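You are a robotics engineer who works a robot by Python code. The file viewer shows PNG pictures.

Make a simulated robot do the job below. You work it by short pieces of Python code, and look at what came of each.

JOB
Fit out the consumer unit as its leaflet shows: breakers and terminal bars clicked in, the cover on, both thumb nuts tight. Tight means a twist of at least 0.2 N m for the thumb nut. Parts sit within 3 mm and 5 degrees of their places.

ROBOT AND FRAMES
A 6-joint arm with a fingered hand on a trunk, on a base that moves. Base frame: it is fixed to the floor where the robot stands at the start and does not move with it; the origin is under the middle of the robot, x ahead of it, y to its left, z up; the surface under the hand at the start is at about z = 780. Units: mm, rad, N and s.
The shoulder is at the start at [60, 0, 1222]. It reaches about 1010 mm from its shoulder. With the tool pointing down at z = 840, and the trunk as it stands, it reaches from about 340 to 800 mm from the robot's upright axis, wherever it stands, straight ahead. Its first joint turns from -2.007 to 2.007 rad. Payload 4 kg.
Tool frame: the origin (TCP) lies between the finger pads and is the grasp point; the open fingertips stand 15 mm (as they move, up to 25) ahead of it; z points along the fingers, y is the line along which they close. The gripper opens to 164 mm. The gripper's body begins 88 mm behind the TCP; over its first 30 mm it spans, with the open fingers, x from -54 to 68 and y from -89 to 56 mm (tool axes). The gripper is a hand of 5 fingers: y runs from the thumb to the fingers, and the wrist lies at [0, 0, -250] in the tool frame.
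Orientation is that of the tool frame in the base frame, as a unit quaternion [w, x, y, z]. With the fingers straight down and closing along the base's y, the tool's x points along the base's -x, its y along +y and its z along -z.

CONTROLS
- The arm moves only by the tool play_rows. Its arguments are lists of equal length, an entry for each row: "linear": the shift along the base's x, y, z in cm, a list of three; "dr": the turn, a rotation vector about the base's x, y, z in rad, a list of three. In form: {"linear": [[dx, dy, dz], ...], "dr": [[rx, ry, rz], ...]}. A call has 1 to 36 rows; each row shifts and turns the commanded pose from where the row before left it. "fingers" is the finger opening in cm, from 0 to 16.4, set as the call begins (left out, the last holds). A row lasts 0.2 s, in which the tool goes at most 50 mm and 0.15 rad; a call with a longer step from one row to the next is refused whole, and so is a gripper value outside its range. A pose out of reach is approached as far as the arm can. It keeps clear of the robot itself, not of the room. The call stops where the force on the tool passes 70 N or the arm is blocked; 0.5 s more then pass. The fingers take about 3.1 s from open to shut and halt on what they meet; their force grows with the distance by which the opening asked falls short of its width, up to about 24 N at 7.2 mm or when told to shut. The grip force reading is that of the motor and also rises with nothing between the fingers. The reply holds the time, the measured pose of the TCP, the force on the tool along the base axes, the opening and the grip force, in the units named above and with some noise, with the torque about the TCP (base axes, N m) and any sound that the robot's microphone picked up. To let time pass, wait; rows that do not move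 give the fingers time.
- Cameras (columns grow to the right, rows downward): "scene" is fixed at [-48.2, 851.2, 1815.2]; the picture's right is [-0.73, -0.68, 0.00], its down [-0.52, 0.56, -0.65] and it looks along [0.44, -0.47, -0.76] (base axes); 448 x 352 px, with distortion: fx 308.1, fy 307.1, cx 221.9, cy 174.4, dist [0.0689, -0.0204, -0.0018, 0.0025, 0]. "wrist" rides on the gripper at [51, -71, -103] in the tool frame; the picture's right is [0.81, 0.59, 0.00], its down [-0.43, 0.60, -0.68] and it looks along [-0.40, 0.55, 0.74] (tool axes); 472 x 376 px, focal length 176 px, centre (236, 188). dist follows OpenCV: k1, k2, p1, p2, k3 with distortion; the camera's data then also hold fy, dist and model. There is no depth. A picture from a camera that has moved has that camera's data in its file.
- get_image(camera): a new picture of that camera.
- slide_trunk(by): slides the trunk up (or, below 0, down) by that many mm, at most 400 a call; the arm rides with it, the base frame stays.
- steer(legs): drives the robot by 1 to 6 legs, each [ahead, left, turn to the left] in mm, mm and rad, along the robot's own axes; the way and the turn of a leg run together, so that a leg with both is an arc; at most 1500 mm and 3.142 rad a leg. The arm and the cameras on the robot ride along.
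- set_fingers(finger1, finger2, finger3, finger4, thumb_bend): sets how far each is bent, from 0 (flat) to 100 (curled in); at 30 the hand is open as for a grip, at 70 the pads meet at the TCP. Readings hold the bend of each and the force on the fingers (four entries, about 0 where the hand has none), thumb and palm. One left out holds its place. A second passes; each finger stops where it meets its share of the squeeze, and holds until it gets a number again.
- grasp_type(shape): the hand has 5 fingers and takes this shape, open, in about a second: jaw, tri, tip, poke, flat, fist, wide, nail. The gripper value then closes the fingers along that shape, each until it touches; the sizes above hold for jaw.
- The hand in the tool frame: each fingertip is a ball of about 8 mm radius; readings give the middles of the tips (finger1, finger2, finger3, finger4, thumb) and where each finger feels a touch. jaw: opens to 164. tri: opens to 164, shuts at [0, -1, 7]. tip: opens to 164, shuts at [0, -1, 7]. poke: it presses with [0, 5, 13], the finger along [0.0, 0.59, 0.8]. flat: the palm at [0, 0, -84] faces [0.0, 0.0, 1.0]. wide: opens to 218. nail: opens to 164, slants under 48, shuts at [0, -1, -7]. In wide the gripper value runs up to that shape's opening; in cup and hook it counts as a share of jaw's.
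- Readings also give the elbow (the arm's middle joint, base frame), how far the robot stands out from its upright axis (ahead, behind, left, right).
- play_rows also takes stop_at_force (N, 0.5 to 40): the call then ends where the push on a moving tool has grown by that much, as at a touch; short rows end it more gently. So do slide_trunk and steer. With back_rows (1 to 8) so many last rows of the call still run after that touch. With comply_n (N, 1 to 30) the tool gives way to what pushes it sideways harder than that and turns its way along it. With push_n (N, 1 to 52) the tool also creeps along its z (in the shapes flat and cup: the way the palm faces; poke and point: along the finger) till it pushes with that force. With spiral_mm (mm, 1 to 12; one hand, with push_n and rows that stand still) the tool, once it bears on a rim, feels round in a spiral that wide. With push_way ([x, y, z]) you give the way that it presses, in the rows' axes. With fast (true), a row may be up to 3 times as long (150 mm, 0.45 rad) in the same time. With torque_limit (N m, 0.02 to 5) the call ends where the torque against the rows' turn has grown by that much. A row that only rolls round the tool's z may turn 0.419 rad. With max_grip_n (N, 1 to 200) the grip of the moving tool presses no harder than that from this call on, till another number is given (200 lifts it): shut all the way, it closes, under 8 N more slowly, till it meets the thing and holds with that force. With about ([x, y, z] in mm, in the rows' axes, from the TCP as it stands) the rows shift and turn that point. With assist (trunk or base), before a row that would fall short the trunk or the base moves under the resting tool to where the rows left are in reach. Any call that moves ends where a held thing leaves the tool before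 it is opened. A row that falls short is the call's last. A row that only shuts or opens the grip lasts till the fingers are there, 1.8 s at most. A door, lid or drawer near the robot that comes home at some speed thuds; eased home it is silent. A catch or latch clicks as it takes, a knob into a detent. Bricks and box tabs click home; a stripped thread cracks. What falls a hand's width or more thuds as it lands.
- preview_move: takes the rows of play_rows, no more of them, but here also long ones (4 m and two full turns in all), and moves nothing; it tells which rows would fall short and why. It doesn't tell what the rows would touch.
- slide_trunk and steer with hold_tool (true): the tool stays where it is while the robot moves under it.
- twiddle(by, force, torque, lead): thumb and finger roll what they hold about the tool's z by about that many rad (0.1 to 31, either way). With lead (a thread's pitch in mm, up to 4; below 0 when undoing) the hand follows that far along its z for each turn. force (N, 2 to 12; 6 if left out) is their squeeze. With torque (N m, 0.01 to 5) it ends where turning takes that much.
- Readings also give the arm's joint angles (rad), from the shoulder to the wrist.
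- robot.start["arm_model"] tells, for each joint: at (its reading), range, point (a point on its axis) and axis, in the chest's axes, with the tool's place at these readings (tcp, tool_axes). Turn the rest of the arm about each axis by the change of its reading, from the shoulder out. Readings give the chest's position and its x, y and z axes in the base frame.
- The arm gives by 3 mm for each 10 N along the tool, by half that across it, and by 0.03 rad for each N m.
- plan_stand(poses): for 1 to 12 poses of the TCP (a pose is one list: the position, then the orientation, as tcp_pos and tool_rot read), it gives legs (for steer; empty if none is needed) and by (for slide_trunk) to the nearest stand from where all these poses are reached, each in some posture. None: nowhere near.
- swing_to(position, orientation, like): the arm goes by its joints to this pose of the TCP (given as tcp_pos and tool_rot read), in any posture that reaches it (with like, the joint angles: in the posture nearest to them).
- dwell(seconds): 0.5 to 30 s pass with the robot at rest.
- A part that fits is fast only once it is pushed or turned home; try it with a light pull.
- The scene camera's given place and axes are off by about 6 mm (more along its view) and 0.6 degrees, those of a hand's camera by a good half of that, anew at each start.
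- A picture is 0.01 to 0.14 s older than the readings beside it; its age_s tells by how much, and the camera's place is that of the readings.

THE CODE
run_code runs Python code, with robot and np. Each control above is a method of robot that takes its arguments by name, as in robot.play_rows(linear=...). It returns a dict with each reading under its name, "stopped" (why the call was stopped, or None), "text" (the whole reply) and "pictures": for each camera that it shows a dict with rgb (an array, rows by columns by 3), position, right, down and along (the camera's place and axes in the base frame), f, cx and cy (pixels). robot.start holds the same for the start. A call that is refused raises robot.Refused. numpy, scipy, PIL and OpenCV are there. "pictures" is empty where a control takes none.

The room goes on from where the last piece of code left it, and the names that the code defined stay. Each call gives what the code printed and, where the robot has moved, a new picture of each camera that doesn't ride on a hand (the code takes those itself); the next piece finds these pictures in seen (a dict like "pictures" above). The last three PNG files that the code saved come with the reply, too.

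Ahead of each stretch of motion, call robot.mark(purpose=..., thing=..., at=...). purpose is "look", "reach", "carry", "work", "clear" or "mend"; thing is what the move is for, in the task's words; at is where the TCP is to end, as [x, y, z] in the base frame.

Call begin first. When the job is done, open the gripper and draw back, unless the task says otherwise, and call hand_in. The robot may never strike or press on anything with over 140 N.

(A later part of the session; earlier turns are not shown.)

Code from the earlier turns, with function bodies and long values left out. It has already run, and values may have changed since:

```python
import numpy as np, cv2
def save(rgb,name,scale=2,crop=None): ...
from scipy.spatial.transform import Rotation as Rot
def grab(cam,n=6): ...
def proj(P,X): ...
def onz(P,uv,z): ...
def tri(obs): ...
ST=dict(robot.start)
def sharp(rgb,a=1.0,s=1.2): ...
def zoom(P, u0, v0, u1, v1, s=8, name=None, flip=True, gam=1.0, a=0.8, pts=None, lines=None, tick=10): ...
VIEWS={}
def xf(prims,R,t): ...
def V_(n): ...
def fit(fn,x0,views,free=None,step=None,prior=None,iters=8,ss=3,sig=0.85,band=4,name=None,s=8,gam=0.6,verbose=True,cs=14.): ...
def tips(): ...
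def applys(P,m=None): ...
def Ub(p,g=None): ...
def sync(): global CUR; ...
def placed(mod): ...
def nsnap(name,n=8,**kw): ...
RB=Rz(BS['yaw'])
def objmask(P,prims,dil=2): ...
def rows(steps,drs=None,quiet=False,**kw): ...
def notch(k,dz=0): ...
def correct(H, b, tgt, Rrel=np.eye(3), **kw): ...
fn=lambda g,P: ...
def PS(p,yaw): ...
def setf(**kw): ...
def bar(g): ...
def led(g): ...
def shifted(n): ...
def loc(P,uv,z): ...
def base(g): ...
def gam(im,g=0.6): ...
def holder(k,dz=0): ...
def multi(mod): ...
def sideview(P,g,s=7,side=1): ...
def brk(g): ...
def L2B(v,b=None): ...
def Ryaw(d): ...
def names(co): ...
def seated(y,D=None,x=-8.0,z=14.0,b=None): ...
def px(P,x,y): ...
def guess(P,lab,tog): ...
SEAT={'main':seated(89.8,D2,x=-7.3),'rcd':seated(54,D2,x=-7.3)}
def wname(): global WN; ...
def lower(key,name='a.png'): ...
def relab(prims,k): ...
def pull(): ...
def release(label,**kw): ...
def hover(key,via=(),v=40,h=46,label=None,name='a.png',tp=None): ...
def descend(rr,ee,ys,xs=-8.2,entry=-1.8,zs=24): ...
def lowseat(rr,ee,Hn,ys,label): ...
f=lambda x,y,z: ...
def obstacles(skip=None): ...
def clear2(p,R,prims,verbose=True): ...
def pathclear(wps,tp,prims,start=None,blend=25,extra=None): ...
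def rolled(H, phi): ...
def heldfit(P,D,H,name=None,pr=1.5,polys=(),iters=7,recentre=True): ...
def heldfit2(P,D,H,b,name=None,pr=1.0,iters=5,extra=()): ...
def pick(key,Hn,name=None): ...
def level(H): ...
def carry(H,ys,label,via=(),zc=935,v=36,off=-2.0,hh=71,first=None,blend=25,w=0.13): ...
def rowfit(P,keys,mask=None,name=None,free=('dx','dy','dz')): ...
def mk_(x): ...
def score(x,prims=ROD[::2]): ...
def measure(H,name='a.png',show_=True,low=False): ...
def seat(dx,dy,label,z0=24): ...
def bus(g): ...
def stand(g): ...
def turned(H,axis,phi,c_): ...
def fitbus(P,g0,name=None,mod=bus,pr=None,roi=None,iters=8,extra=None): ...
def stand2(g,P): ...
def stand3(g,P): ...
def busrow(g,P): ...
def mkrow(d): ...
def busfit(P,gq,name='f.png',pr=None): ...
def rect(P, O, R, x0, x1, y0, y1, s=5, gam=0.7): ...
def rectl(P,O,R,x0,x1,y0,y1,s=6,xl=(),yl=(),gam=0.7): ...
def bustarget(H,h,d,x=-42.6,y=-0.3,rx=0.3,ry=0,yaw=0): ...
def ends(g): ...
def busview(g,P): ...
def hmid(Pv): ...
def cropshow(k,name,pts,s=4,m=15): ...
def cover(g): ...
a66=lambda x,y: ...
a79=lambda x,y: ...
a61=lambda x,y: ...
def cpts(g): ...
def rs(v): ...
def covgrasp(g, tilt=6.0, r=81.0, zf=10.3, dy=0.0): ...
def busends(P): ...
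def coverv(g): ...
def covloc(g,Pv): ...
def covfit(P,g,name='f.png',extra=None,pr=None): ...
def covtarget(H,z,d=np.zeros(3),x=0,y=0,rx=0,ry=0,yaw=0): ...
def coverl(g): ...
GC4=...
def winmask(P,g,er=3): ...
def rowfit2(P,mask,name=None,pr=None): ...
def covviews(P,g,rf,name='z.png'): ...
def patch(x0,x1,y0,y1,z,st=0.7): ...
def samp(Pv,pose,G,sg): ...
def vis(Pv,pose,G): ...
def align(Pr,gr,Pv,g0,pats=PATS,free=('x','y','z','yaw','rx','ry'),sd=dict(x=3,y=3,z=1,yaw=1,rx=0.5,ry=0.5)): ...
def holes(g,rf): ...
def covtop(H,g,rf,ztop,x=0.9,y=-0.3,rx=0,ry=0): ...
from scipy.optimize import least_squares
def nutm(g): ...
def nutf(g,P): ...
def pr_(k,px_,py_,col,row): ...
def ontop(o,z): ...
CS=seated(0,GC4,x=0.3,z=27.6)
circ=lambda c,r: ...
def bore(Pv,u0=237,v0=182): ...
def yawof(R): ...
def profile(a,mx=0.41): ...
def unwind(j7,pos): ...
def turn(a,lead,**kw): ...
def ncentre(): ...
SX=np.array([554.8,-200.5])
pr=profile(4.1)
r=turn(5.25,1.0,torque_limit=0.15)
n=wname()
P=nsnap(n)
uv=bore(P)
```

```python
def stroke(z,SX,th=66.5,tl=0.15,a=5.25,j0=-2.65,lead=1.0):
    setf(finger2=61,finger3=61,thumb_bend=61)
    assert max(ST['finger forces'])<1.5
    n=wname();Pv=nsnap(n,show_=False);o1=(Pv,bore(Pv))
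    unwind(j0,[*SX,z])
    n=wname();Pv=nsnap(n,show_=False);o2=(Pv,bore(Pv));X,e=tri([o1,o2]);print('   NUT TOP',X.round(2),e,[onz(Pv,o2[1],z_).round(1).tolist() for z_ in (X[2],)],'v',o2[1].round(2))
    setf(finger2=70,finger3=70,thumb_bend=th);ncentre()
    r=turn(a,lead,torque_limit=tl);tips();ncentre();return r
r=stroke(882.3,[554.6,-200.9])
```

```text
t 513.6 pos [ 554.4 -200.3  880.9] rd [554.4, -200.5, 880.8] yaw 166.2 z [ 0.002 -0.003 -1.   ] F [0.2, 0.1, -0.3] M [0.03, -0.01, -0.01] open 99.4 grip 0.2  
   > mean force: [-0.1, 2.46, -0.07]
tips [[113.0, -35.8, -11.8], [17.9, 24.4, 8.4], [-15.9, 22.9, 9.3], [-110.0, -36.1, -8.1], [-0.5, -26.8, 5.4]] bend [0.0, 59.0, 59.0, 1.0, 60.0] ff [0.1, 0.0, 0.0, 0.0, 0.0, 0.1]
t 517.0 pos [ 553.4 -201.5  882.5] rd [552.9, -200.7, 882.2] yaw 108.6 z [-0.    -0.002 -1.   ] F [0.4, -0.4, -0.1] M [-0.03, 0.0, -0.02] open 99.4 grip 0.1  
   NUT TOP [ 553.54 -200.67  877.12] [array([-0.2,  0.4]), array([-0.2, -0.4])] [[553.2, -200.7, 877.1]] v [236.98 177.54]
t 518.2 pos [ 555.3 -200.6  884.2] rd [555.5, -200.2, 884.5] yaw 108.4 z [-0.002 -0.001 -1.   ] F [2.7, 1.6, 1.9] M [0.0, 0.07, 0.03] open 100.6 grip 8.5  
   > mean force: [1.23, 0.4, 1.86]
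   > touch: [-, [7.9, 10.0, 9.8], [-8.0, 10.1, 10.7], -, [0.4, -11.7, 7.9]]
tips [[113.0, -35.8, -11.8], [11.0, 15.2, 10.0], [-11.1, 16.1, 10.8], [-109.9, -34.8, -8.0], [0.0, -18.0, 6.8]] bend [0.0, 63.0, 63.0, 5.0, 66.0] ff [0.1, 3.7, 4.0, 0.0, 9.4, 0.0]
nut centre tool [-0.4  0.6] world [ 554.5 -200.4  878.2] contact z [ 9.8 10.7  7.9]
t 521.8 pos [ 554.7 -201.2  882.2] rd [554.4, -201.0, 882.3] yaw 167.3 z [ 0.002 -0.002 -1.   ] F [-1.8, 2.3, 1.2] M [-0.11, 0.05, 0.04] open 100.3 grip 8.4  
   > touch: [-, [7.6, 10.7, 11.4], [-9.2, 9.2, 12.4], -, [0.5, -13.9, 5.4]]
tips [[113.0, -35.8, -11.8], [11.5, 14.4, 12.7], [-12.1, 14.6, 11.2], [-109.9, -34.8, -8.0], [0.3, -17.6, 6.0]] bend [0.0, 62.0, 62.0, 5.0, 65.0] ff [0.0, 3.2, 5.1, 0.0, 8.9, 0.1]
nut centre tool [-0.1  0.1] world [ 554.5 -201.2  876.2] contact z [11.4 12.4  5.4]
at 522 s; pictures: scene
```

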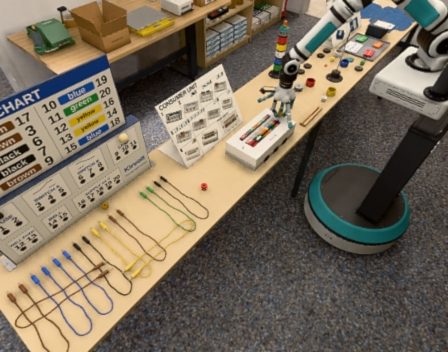

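```python
n=wname();P=nsnap(n);print(n)
def rowreg(Pv):
    N=[]
    for j,k in enumerate(SEAT): N+=relab([q for q in placed(brk)(SEAT[k],Pv) if q['lab'] in (2,3,4)],6*j)
    N=[q for q in N];O=Ub([0,-100,80]);N=xf(N,np.eye(3),-O)+xf([dict(q,lab=60) for q in placed(cover)(CS,None)[:4]],np.eye(3),-O)
    f=lambda g,P: xf(N,RB@Rot.from_euler('z',g['yaw'],degrees=True).as_matrix()@RB.T,O+RB@np.array([g['dx'],g['dy'],g['dz']]))
    Q=dict(Pv);Q['hand']=Pv['hand']|~objmask(Pv,[q for k in list(SEAT)[4:] for q in placed(brk)(SEAT[k],Pv) if q['lab'] in (2,3)],2)
    return fit(f,dict(dx=0,dy=0,dz=0,yaw=0),[(Q,None)],free=['dx','dy','dz','yaw'],prior={'dz':1,'yaw':0.3},step={'yaw':0.2},iters=7,ss=2,gam=1)
for k in ('W150','W152','W153',n):
    Pv=V_(k);g=rowreg(Pv);uv=bore(Pv)
    O=Ub([0,-100,80])+RB@np.array([g['dx'],g['dy'],g['dz']]);Rr=RB@Rot.from_euler('z',g['yaw'],degrees=True).as_matrix()
    print(k,Pv['pt'].round(1),[(Rr.T@(onz(Pv,uv,O[2]+z-80)-O)+[0,-100,80]).round(1).tolist() for z in (99,98,97,96,95)])
```

```text
W155
dx=0.09(0.03) dy=0.14(0.02) dz=-0.57(0.08) yaw=0.06(0.04) rms 9.2
W150 [ 554.6 -200.5  881.2] [[1.1, -144.5, 99.0], [1.2, -145.3, 98.0], [1.4, -146.1, 97.0], [1.6, -146.9, 96.0], [1.8, -147.7, 95.0]]
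dx=0.33(0.03) dy=-0.16(0.02) dz=0.65(0.03) yaw=0.09(0.02) rms 9.3
W152 [ 554.9 -197.   882.1] [[1.1, -142.7, 99.0], [0.5, -143.2, 98.0], [-0.2, -143.8, 97.0], [-0.8, -144.3, 96.0], [-1.5, -144.9, 95.0]]
dx=0.08(0.02) dy=0.31(0.02) dz=-0.00(0.02) yaw=0.05(0.02) rms 9.4
W153 [ 554.4 -200.3  880.9] [[1.6, -142.6, 99.0], [0.9, -143.1, 98.0], [0.3, -143.6, 97.0], [-0.4, -144.1, 96.0], [-1.1, -144.6, 95.0]]
dx=0.02(0.02) dy=0.09(0.02) dz=0.27(0.02) yaw=0.08(0.02) rms 9.2
W155 [ 554.7 -201.2  882.2] [[-11.5, -146.3, 99.0], [-12.2, -146.8, 98.0], [-13.0, -147.4, 97.0], [-13.8, -147.9, 96.0], [-14.5, -148.5, 95.0]]
at 522 s; pictures: w.png
```

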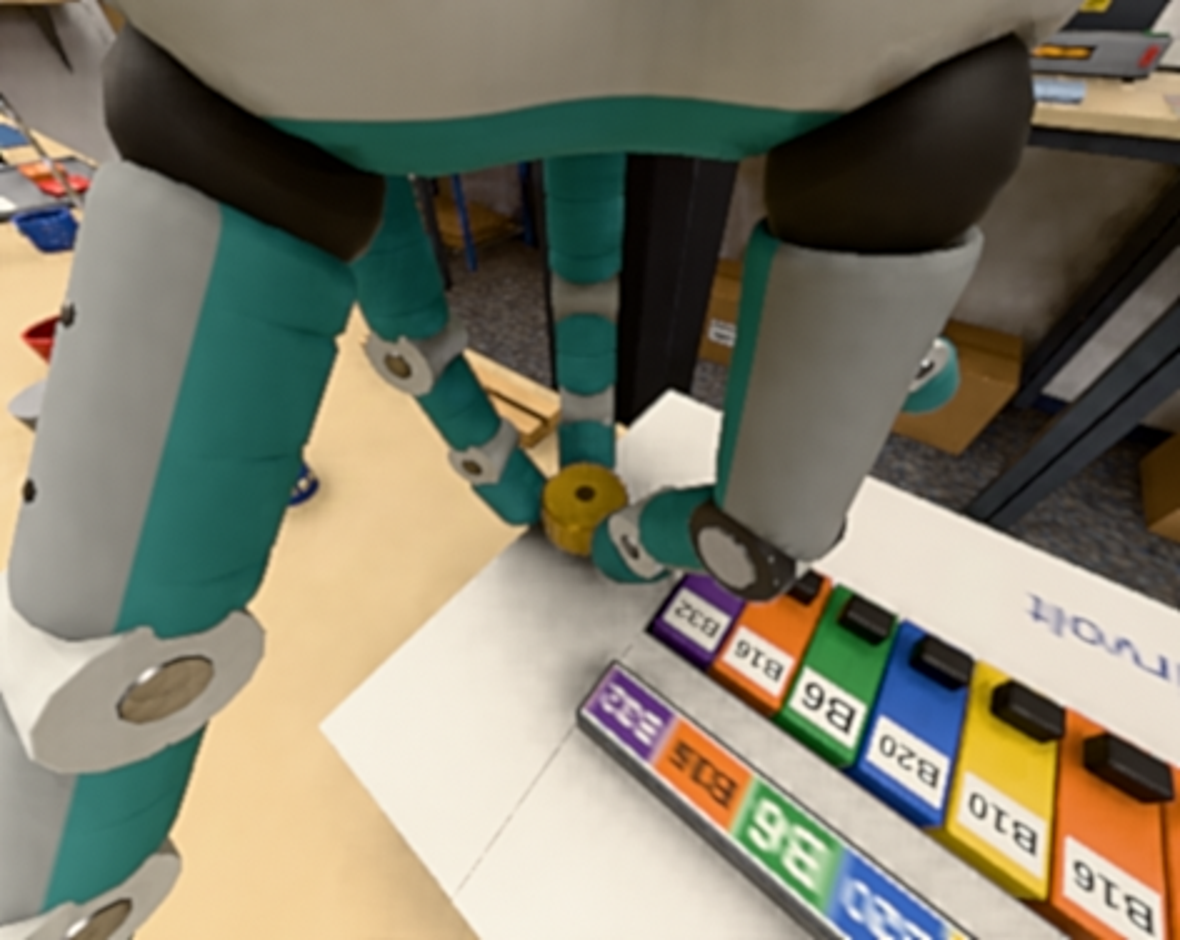

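```python
def bore(Pv,u0=237,v0=180):
    im=Pv['rgb'].astype(float)[...,0];sub=im[v0-12:v0+13,u0-12:u0+13];vv,uu=np.mgrid[v0-12:v0+13,u0-12:u0+13]
    sc=cv2.GaussianBlur(sub,(0,0),1.5)+1000*(np.hypot(uu-u0,vv-v0)>6)
    k=np.unravel_index(sc.argmin(),sub.shape);c=(uu[k],vv[k]);m=np.hypot(uu-c[0],vv-c[1])<6.5
    bg=np.median(sub[m&(np.hypot(uu-c[0],vv-c[1])>5)]);w=np.clip(bg*0.8-sub,0,None)*m
    return np.array([(w*uu).sum(),(w*vv).sum()])/w.sum()
def nutz(k,g=None):
    Pv=V_(k);g=g or rowreg(Pv);uv=bore(Pv)
    O=Ub([0,-100,80])+RB@np.array([g['dx'],g['dy'],g['dz']]);Rr=RB@Rot.from_euler('z',g['yaw'],degrees=True).as_matrix()
    print(k,uv.round(2),[(Rr.T@(onz(Pv,uv,O[2]+z-80)-O)+[0,-100,80]).round(1).tolist() for z in (99,98,97,96,95,94,93)])
nutz('W155');nutz('W153')
```

```text
dx=0.02(0.02) dy=0.09(0.02) dz=0.27(0.02) yaw=0.08(0.02) rms 9.2
W155 [237.35 177.97] [[1.7, -142.9, 99.0], [1.1, -143.4, 98.0], [0.4, -144.0, 97.0], [-0.2, -144.5, 96.0], [-0.8, -145.0, 95.0], [-1.5, -145.5, 94.0], [-2.1, -146.0, 93.0]]
dx=0.08(0.02) dy=0.31(0.02) dz=-0.00(0.02) yaw=0.05(0.02) rms 9.4
W153 [237.67 179.02] [[1.6, -142.6, 99.0], [0.9, -143.1, 98.0], [0.3, -143.6, 97.0], [-0.4, -144.1, 96.0], [-1.0, -144.6, 95.0], [-1.7, -145.1, 94.0], [-2.4, -145.6, 93.0]]
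at 522 s; pictures: none, as the robot has not moved
```

```python
r=rows([[0,0,1]]*4+[[0,0,0]]*3);tips()
n=wname();P=nsnap(n,show_=False);nutz(n)
```

```text
t 523.7 pos [ 555.3 -200.9  885.9] rd [555.1, -200.1, 886.6] yaw 167.6 z [ 0.004  0.001 -1.   ] F [0.0, 1.3, -2.3] M [-0.02, 0.02, 0.03] open 100.9 grip 9.5  
   > mean force: [0.09, 1.48, -3.44]
   > touch: [-, [7.4, 9.2, 12.4], [-9.6, 10.2, 13.0], -, [-0.2, -12.6, 9.0]]
tips [[113.0, -35.8, -11.8], [10.6, 15.0, 12.0], [-11.7, 14.9, 13.5], [-109.9, -34.8, -8.0], [-0.2, -17.9, 9.4]] bend [0.0, 62.0, 61.0, 5.0, 68.0] ff [0.0, 5.3, 4.2, 0.0, 10.4, 0.0]
dx=0.36(0.03) dy=0.02(0.02) dz=1.03(0.03) yaw=0.03(0.02) rms 9.3
W156 [236.97 175.35] [[2.0, -142.3, 99.0], [1.4, -142.8, 98.0], [0.8, -143.3, 97.0], [0.2, -143.8, 96.0], [-0.4, -144.3, 95.0], [-1.1, -144.8, 94.0], [-1.7, -145.3, 93.0]]
at 524 s; pictures: scene
```

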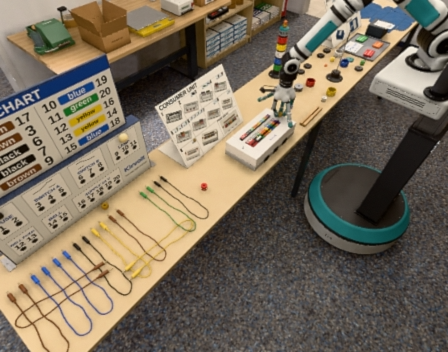

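```python
zz=881.2
for i in range(3):
    r=stroke(zz,[554.6,-200.9],lead=0.8)
    n=wname();P=nsnap(n,show_=False);nutz(n)
    if r['stopped']: break
    zz-=0.7
```

```text
t 525.0 pos [ 554.9 -201.2  885.8] rd [554.7, -200.4, 886.5] yaw 167.5 z [ 0.003 -0.    -1.   ] F [0.7, 0.8, -0.6] M [0.03, -0.02, 0.01] open 99.4 grip 0.0  
   > mean force: [0.09, 0.43, -0.32]
tips [[113.0, -35.8, -11.8], [17.3, 26.3, 9.8], [-18.1, 26.1, 11.4], [-107.7, -35.6, -6.9], [0.2, -27.2, 7.6]] bend [0.0, 58.0, 57.0, 9.0, 61.0] ff [0.1, 0.0, 0.0, 0.0, 0.1, 0.1]
t 528.5 pos [ 553.3 -201.2  880.5] rd [553.0, -200.7, 880.8] yaw 108.5 z [-0.     0.003 -1.   ] F [-0.1, -0.7, 0.3] M [0.02, 0.01, 0.02] open 99.4 grip 0.0  
   NUT TOP [ 554.11 -201.    877.17] [array([ 0., -0.]), array([0., 0.])] [[554.1, -201.0, 877.2]] v [237.44 178.07]
t 529.8 pos [ 553.8 -200.3  880.8] rd [554.2, -200.6, 880.8] yaw 108.2 z [-0.001  0.005 -1.   ] F [3.2, 0.6, 1.1] M [-0.03, 0.11, 0.0] open 100.6 grip 10.1  
   > mean force: [1.15, 0.53, 1.29]
   > touch: [-, [8.3, 10.7, 12.0], [-7.2, 9.6, 12.0], -, [-0.3, -11.3, 6.7]]
tips [[113.0, -35.8, -11.8], [11.1, 16.2, 11.7], [-10.2, 14.9, 11.1], [-108.5, -35.0, -6.6], [-0.2, -17.1, 7.5]] bend [0.0, 62.0, 62.0, 9.0, 66.0] ff [0.1, 5.1, 3.7, 0.0, 10.8, 0.1]
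nut centre tool [1.3 0.9] world [ 553.4 -201.7  874.8] contact z [12.  12.   6.7]
t 533.1 pos [ 554.9 -200.8  879.2] rd [555.2, -200.5, 879.0] yaw 167.0 z [ 0.001 -0.001 -1.   ] F [-0.3, 4.1, 0.4] M [-0.08, -0.01, 0.03] open 100.3 grip 10.6  
   > touch: [-, [7.8, 10.8, 12.2], [-7.7, 10.4, 11.7], -, [-0.2, -12.1, 5.0]]
tips [[113.0, -35.8, -11.8], [11.7, 15.0, 12.4], [-10.8, 16.7, 11.8], [-108.5, -35.0, -6.6], [-0.1, -17.6, 4.9]] bend [0.0, 62.0, 62.0, 9.0, 64.0] ff [0.1, 4.7, 4.4, 0.0, 11.6, 0.0]
nut centre tool [-0.2  0.8] world [ 554.6 -201.6  873.2] contact z [12.2 11.7  5. ]
dx=-0.05(0.02) dy=-0.03(0.02) dz=-0.08(0.02) yaw=-0.01(0.02) rms 9.1
W159 [238.19 179.47] [[3.1, -142.5, 99.0], [2.4, -143.0, 98.0], [1.8, -143.5, 97.0], [1.1, -144.1, 96.0], [0.5, -144.6, 95.0], [-0.2, -145.1, 94.0], [-0.8, -145.6, 93.0]]
t 534.4 pos [ 554.4 -200.7  879.2] rd [554.9, -200.2, 878.7] yaw 167.4 z [ 0.002 -0.001 -1.   ] F [0.0, 0.1, 0.1] M [-0.01, 0.0, -0.01] open 99.5 grip 0.0  
   > mean force: [-0.29, 0.65, -0.29]
tips [[113.0, -35.8, -11.8], [17.4, 24.5, 8.7], [-18.1, 24.3, 8.9], [-108.5, -35.0, -6.6], [-0.2, -27.1, 5.8]] bend [0.0, 59.0, 59.0, 9.0, 61.0] ff [0.0, 0.0, 0.0, 0.0, 0.0, 0.0]
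t 538.0 pos [ 554.7 -200.8  880.2] rd [555.2, -200.9, 880.0] yaw 108.2 z [-0.002  0.003 -1.   ] F [0.2, -0.2, -0.9] M [0.03, 0.01, -0.03] open 99.5 grip 0.1  
   NUT TOP [ 554.07 -200.    876.13] [array([ 0. , -0.1]), array([0. , 0.1])] [[554.1, -200.0, 876.1]] v [237.24 178.95]
t 539.3 pos [ 555.1 -201.4  880.4] rd [555.3, -201.5, 881.0] yaw 108.0 z [-0.003  0.004 -1.   ] F [1.7, 0.3, 1.4] M [-0.04, 0.09, 0.03] open 100.5 grip 8.5  
   > mean force: [0.65, 0.57, 1.44]
   > touch: [-, [8.1, 9.5, 10.9], [-8.2, 10.5, 11.5], -, [0.0, -12.6, 6.6]]
tips [[113.0, -35.8, -11.8], [10.7, 15.0, 11.3], [-11.0, 15.9, 10.8], [-108.5, -35.0, -6.6], [-0.5, -17.1, 6.9]] bend [0.0, 63.0, 63.0, 9.0, 66.0] ff [0.1, 3.9, 3.6, 0.1, 8.5, 0.1]
nut centre tool [-0.7  0.6] world [ 554.3 -200.9  874.4] contact z [10.9 11.5  6.6]
t 542.6 pos [ 555.6 -200.3  880.4] rd [555.6, -199.5, 880.4] yaw 167.7 z [ 0.002  0.001 -1.   ] F [1.6, 3.8, -0.9] M [-0.01, -0.04, 0.11] open 100.4 grip 8.1  
   > touch: [-, [9.2, 8.5, 11.3], [-5.4, 12.3, 11.8], -, [-0.4, -12.3, 5.8]]
tips [[113.0, -35.8, -11.8], [15.3, 11.0, 10.7], [-9.0, 17.8, 11.7], [-108.5, -35.0, -6.6], [-0.6, -17.1, 5.8]] bend [0.0, 63.0, 62.0, 9.0, 65.0] ff [0.1, 4.4, 3.8, 0.0, 8.2, 0.1]
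nut centre tool [-0.6  0.9] world [ 554.9 -201.   874.4] contact z [11.3 11.8  5.8]
dx=0.17(0.03) dy=0.06(0.02) dz=0.12(0.03) yaw=0.22(0.02) rms 9.2
W162 [237.39 179.23] [[2.6, -142.0, 99.0], [2.0, -142.5, 98.0], [1.3, -143.0, 97.0], [0.7, -143.5, 96.0], [0.1, -144.0, 95.0], [-0.6, -144.6, 94.0], [-1.2, -145.1, 93.0]]
t 543.8 pos [ 555.  -201.4  880.2] rd [554.3, -201.7, 879.9] yaw 167.7 z [-0.001 -0.001 -1.   ] F [0.3, 0.1, -0.2] M [0.0, -0.03, 0.0] open 99.5 grip 0.0  
   > mean force: [-0.3, 0.62, -0.05]
tips [[113.0, -35.8, -11.8], [18.9, 26.5, 10.7], [-20.2, 26.7, 12.2], [-108.5, -35.0, -6.6], [0.0, -26.8, 6.2]] bend [0.0, 57.0, 56.0, 9.0, 61.0] ff [0.0, 0.0, 0.0, 0.0, 0.0, 0.0]
t 547.3 pos [ 554.1 -200.6  879.2] rd [553.8, -200.6, 879.4] yaw 108.0 z [ 0.     0.009 -1.   ] F [-0.5, 0.1, 0.1] M [0.01, -0.01, -0.01] open 99.5 grip 0.1  
   NUT TOP [ 554.22 -200.99  875.29] [array([-0.1,  0.1]), array([-0.1, -0.1])] [[554.1, -201.0, 875.3]] v [238.53 178.17]
t 548.5 pos [ 554.6 -200.1  880.2] rd [555.1, -199.8, 880.8] yaw 107.8 z [ 0.     0.008 -1.   ] F [2.3, 1.0, 2.8] M [-0.01, 0.1, -0.01] open 100.6 grip 9.1  
   > mean force: [0.96, 0.23, 1.8]
   > touch: [-, [8.5, 11.1, 11.1], [-8.3, 10.2, 11.2], -, [0.7, -11.7, 7.4]]
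tips [[113.0, -35.8, -11.8], [10.7, 15.2, 10.7], [-10.8, 15.0, 10.7], [-108.5, -35.0, -6.6], [-0.6, -16.7, 7.0]] bend [0.0, 62.0, 63.0, 9.0, 66.0] ff [0.1, 4.2, 4.5, 0.1, 10.0, 0.0]
nut centre tool [0.3 1. ] world [ 553.7 -200.7  874.2] contact z [11.1 11.2  7.4]
t 552.0 pos [ 556.8 -200.4  878.9] rd [557.2, -199.8, 879.1] yaw 166.9 z [-0.005 -0.001 -1.   ] F [4.5, 2.1, -0.8] M [-0.06, -0.02, 0.12] open 100.5 grip 8.7  
   > touch: [-, [11.2, 4.7, 10.1], [-9.5, 12.2, 13.0], -, [-0.1, -10.7, 6.2]]
tips [[113.0, -35.8, -11.8], [17.1, 5.2, 10.2], [-12.3, 16.5, 12.8], [-108.5, -35.0, -6.6], [0.4, -17.3, 6.3]] bend [0.0, 65.0, 61.0, 9.0, 65.0] ff [0.1, 6.1, 4.9, 0.0, 5.5, 0.0]
nut centre tool [-1.3  1.7] world [ 555.1 -201.8  872.9] contact z [10.1 13.   6.2]
dx=0.06(0.02) dy=0.07(0.02) dz=0.12(0.02) yaw=0.05(0.02) rms 9.2
W165 [237.06 181.16] [[3.4, -142.3, 99.0], [2.7, -142.8, 98.0], [2.1, -143.3, 97.0], [1.4, -143.9, 96.0], [0.7, -144.4, 95.0], [0.0, -144.9, 94.0], [-0.6, -145.4, 93.0]]
at 552 s; pictures: scene
```

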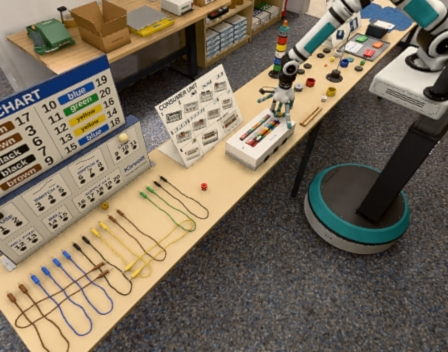

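```python
setf(finger2=61,finger3=61,thumb_bend=61)
def unwind(j7,pos,**kw):
    pc,Rc_=sync();a=ST['joint angles'][6]-j7;pr=profile(a)
    tilt=np.cross(Rc_[:,2],[0,0,-1.]);dd=np.array(pos)-pc
    st=[dd]+[[0,0,0]]*len(pr);drs=[tilt+[0,0,0.08*np.sign(a)]]+[[0,0,x*(a-0.08*np.sign(a))/a] for x in pr]
    return rows(st+[[0,0,0]],drs+[[0,0,0]],**kw)
assert max(ST['finger forces'])<1.5
r=unwind(-1.80,[554.4,-200.9,876.6],fingers=3.2);tips()
n=wname();P=nsnap(n,show_=False);uv=bore(P);print(n,uv.round(2),[onz(P,uv,z).round(1).tolist() for z in (877,876,875,874)])
r=rows([[0,0,0]]*2,fingers=0,max_grip_n=200);tips();ncentre()
n=wname();P=nsnap(n);print(n)
```

```text
t 553.2 pos [ 554.3 -200.1  878.1] rd [554.3, -199.3, 878.2] yaw 166.9 z [-0.008 -0.001 -1.   ] F [0.9, 0.4, 0.1] M [-0.01, -0.02, 0.01] open 99.5 grip 0.1  
   > mean force: [1.1, 0.33, -0.13]
tips [[113.0, -35.8, -11.8], [18.1, 22.8, 10.2], [-17.9, 25.5, 11.2], [-107.5, -33.7, -5.0], [0.2, -27.4, 6.9]] bend [0.0, 59.0, 57.0, 10.0, 61.0] ff [0.1, 0.0, 0.0, 0.1, 0.0, 0.1]
t 556.2 pos [ 553.6 -201.8  876.7] rd [553.4, -201.1, 877.1] yaw 59.3 z [-0.001 -0.011 -1.   ] F [0.0, 0.2, -0.8] M [-0.01, -0.05, -0.03] open 31.8 grip 0.0  
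tips [[113.0, -35.8, -11.8], [14.6, 20.5, 6.5], [-13.6, 19.1, 7.0], [-111.2, -35.8, -9.6], [0.9, -24.3, 7.3]] bend [0.0, 62.0, 62.0, 0.0, 62.0] ff [0.0, 0.1, 0.0, 0.0, 0.1, 0.1]
W166 [237.15 182.36] [[554.1, -201.2, 877.0], [553.7, -200.4, 876.0], [553.4, -199.6, 875.0], [553.0, -198.8, 874.0]]
t 557.9 pos [ 554.  -202.5  876.6] rd [553.8, -202.3, 876.3] yaw 58.8 z [-0.    -0.011 -1.   ] F [0.2, 0.4, 0.0] M [0.01, -0.02, -0.03] open 21.5 grip 23.9  
   > mean force: [-0.32, -0.04, -0.21]
   > touch: [-, [6.3, 10.0, 6.2], [-8.5, 11.2, 7.4], -, [-0.7, -12.1, 6.2]]
tips [[101.4, -33.1, 0.1], [10.8, 13.4, 5.7], [-11.6, 15.0, 6.9], [-100.3, -32.3, -0.4], [-0.6, -16.4, 6.2]] bend [16.0, 66.0, 65.0, 17.0, 65.0] ff [0.1, 11.7, 15.2, 0.0, 21.1, 0.0]
nut centre tool [-1.6  0.7] world [ 554.2 -200.8  870.6] contact z [6.2 7.4 6.2]
W167
at 558 s; pictures: scene, w.png
```

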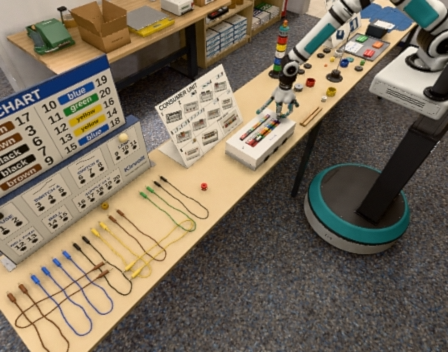

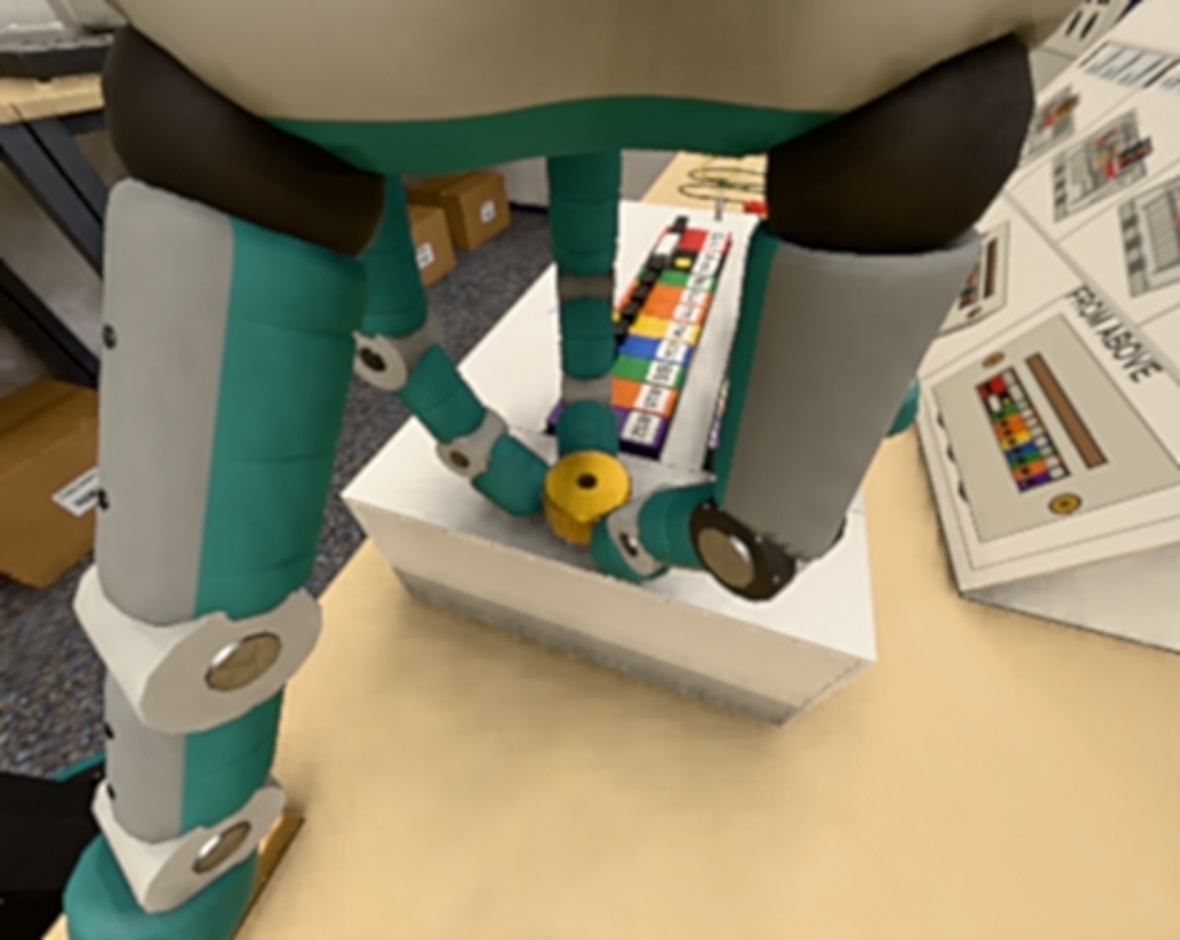

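```python
def tighten(tl=0.28,nrows=26,ab=None):
    kw={} if ab is None else dict(about=[float(x) for x in ab])
    y0=ST['joint angles'][6]
    r=rows([[0,0,-0.01]]*nrows+[[0,0,0]]*2,[[0,0,-0.08]]*nrows+[[0,0,0]]*2,torque_limit=tl,**kw);tips()
    print('turned',round(ST['joint angles'][6]-y0,3));return r
r=tighten(ab=[0.2,1.5,0])
n=wname();P=nsnap(n);print(n)
```

```text
t 562.1 pos [ 549.  -201.7  876.7] rd [549.7, -201.3, 876.7] yaw 15.4 z [-0.004 -0.006 -1.   ] F [-3.5, -0.8, 0.7] M [0.0, 0.04, 0.28] open 21.5 grip 23.9 STOP stopped in row 11: the torque grew by the amount asked; the commanded pose is now the measured one
   > touch: [-, [3.8, 7.1, 4.8], [-8.9, 11.8, 6.8], -, [-1.3, -12.3, 6.2]]
   > stopped in row 11: the torque grew by the amount asked; the commanded pose is now the measured one
tips [[89.6, -29.1, 5.1], [7.5, 10.6, 3.3], [-8.8, 15.9, 6.6], [-88.1, -28.3, 5.4], [-0.6, -16.4, 6.2]] bend [27.0, 69.0, 65.0, 27.0, 65.0] ff [0.0, 7.5, 22.5, 0.0, 23.7, 0.1]
turned 0.752
W168
at 562 s; pictures: scene, w.png
```

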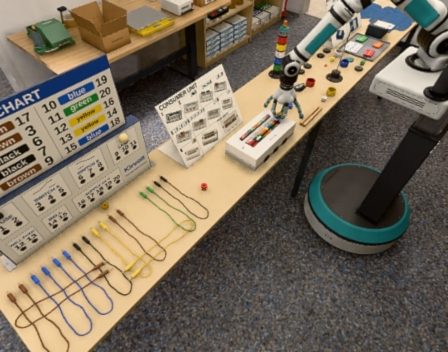

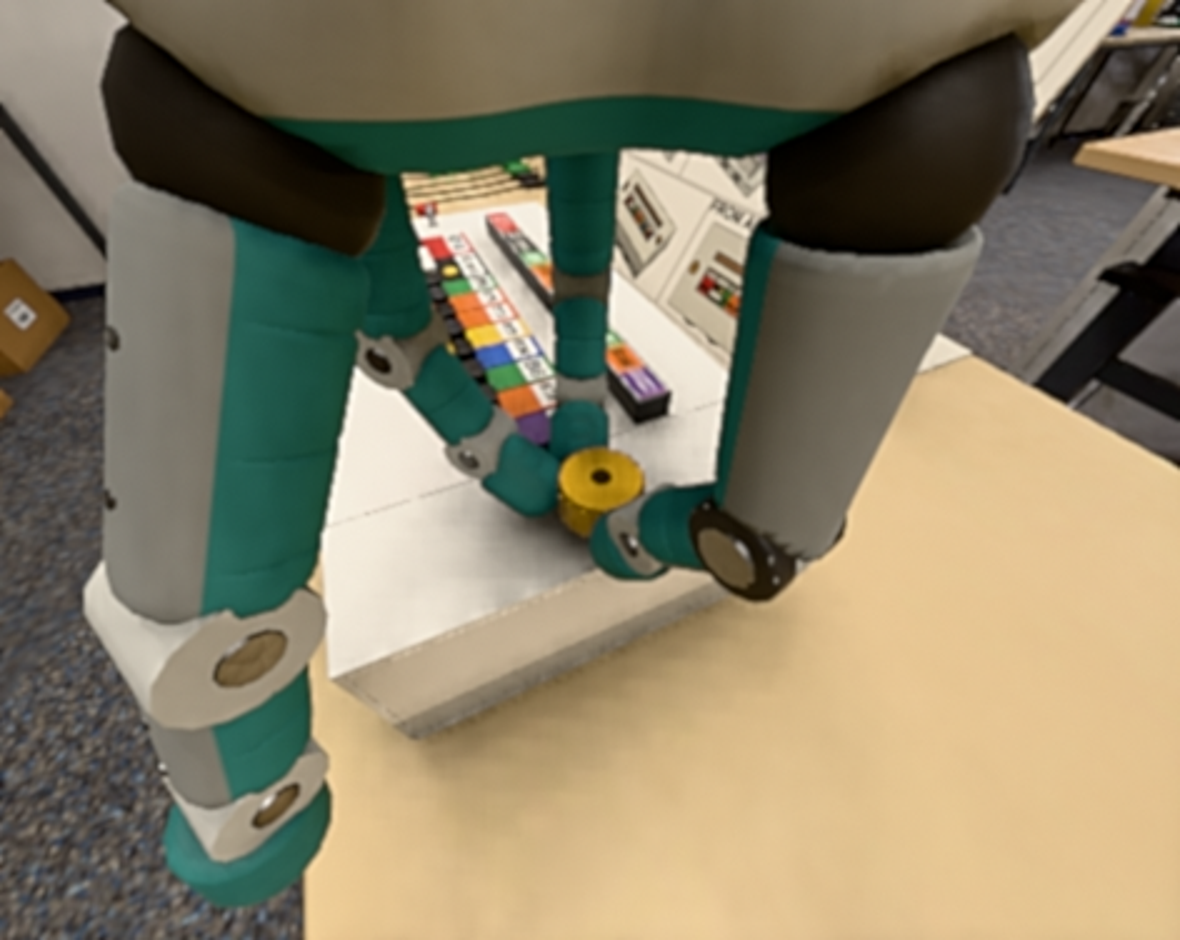

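```python
SC=applys(grab('scene',12))
zoom(SC,0,50,230,300,5,'a.png',flip=False)
zoom(SC,75,175,135,235,16,'b.png',flip=False)
nut1=np.array([757,657,790.]);res_=[]
for k,Pv in VIEWS.items():
    Pv=V_(k);dep=(nut1-Pv['position'])@np.array(Pv['along']);u,v=proj(Pv,nut1)
    if dep>20 and 4<u<468 and 4<v<372 and not Pv['hand'][int(v),int(u)]: res_.append((int(dep),int(np.linalg.norm(nut1-Pv['position'])),k,int(u),int(v)))
res_.sort();print(res_)
```

```text
[(265, 296, 'W35', 320, 204), (271, 305, 'W24', 257, 275), (272, 305, 'W25', 256, 274), (316, 339, 'W22', 302, 197), (326, 339, 'W23', 260, 229), (926, 1042, 'W0', 287, 261), (926, 1042, 'W1', 287, 261)]
at 562 s; pictures: a.png, b.png
```

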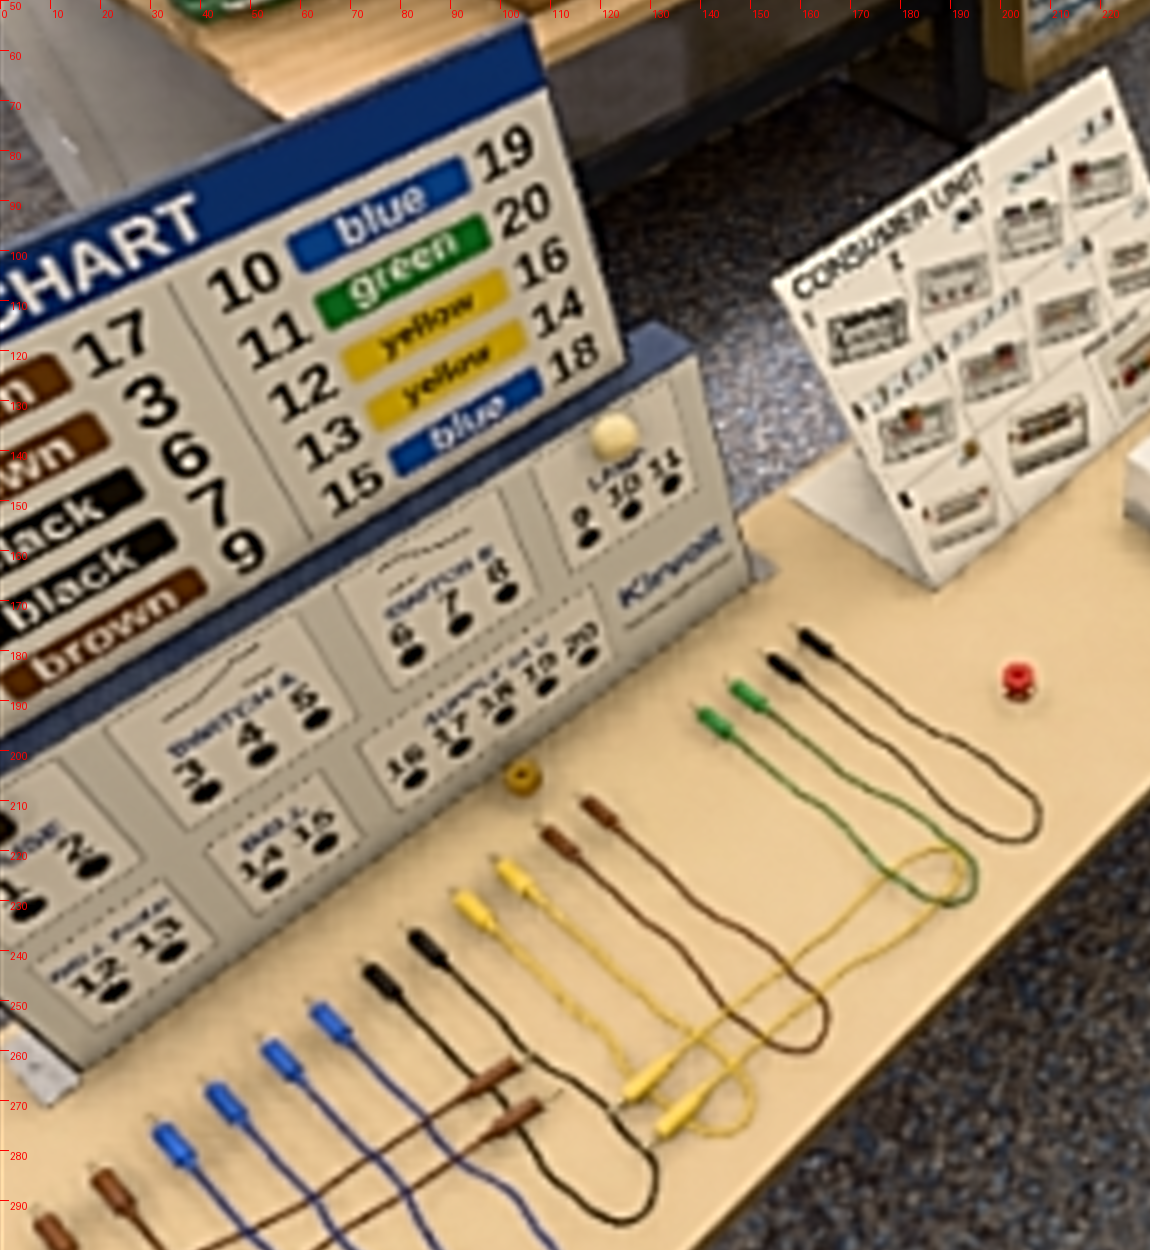

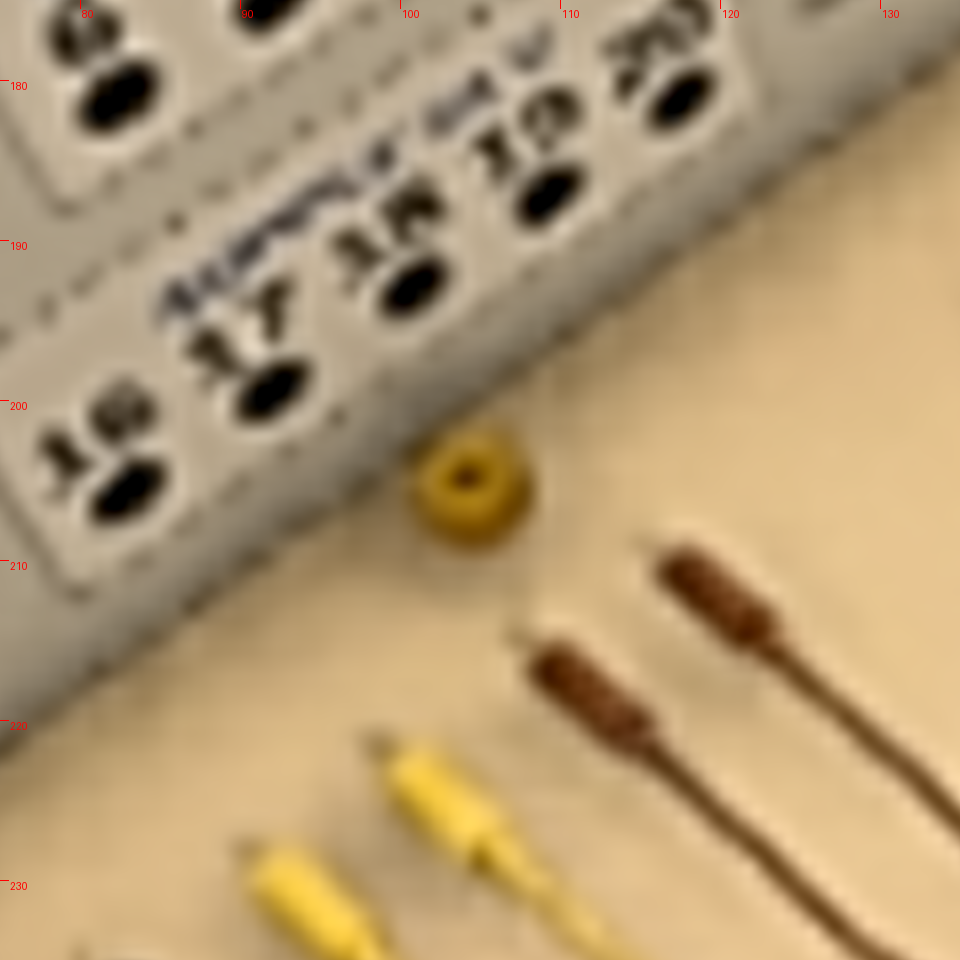

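```python
for k,nm in (('W22','a.png'),('W35','b.png'),('W24','c.png')):
    save(sharp(VIEWS[k]['rgb'],0.6)[::-1,::-1],nm,2.5);print(k,VIEWS[k]['pt'].round(),yawof(VIEWS[k]['Rt']).round(),VIEWS[k]['Rt'][:,2].round(2),VIEWS[k]['st']['robot x, y, heading'],VIEWS[k]['st']['joint angles'])
```

```text
W22 [574. 690. 915.] -104.0 [-0.  0. -1.] [58.2, 329.6, -0.001] [-0.665, 0.791, 0.0, 1.62, 0.003, 0.728, 0.904]
W35 [610. 569. 871.] -71.0 [ 0.  0. -1.] [58.2, 329.6, -0.001] [-0.45, 0.815, 0.0, 1.731, 0.0, 0.59, 0.122]
W24 [607. 792. 801.] -105.0 [ 0. -0. -1.] [58.2, 329.6, -0.001] [-0.756, 1.236, 0.0, 1.086, -0.002, 0.819, 1.018]
at 562 s; pictures: a.png, b.png, c.png
```

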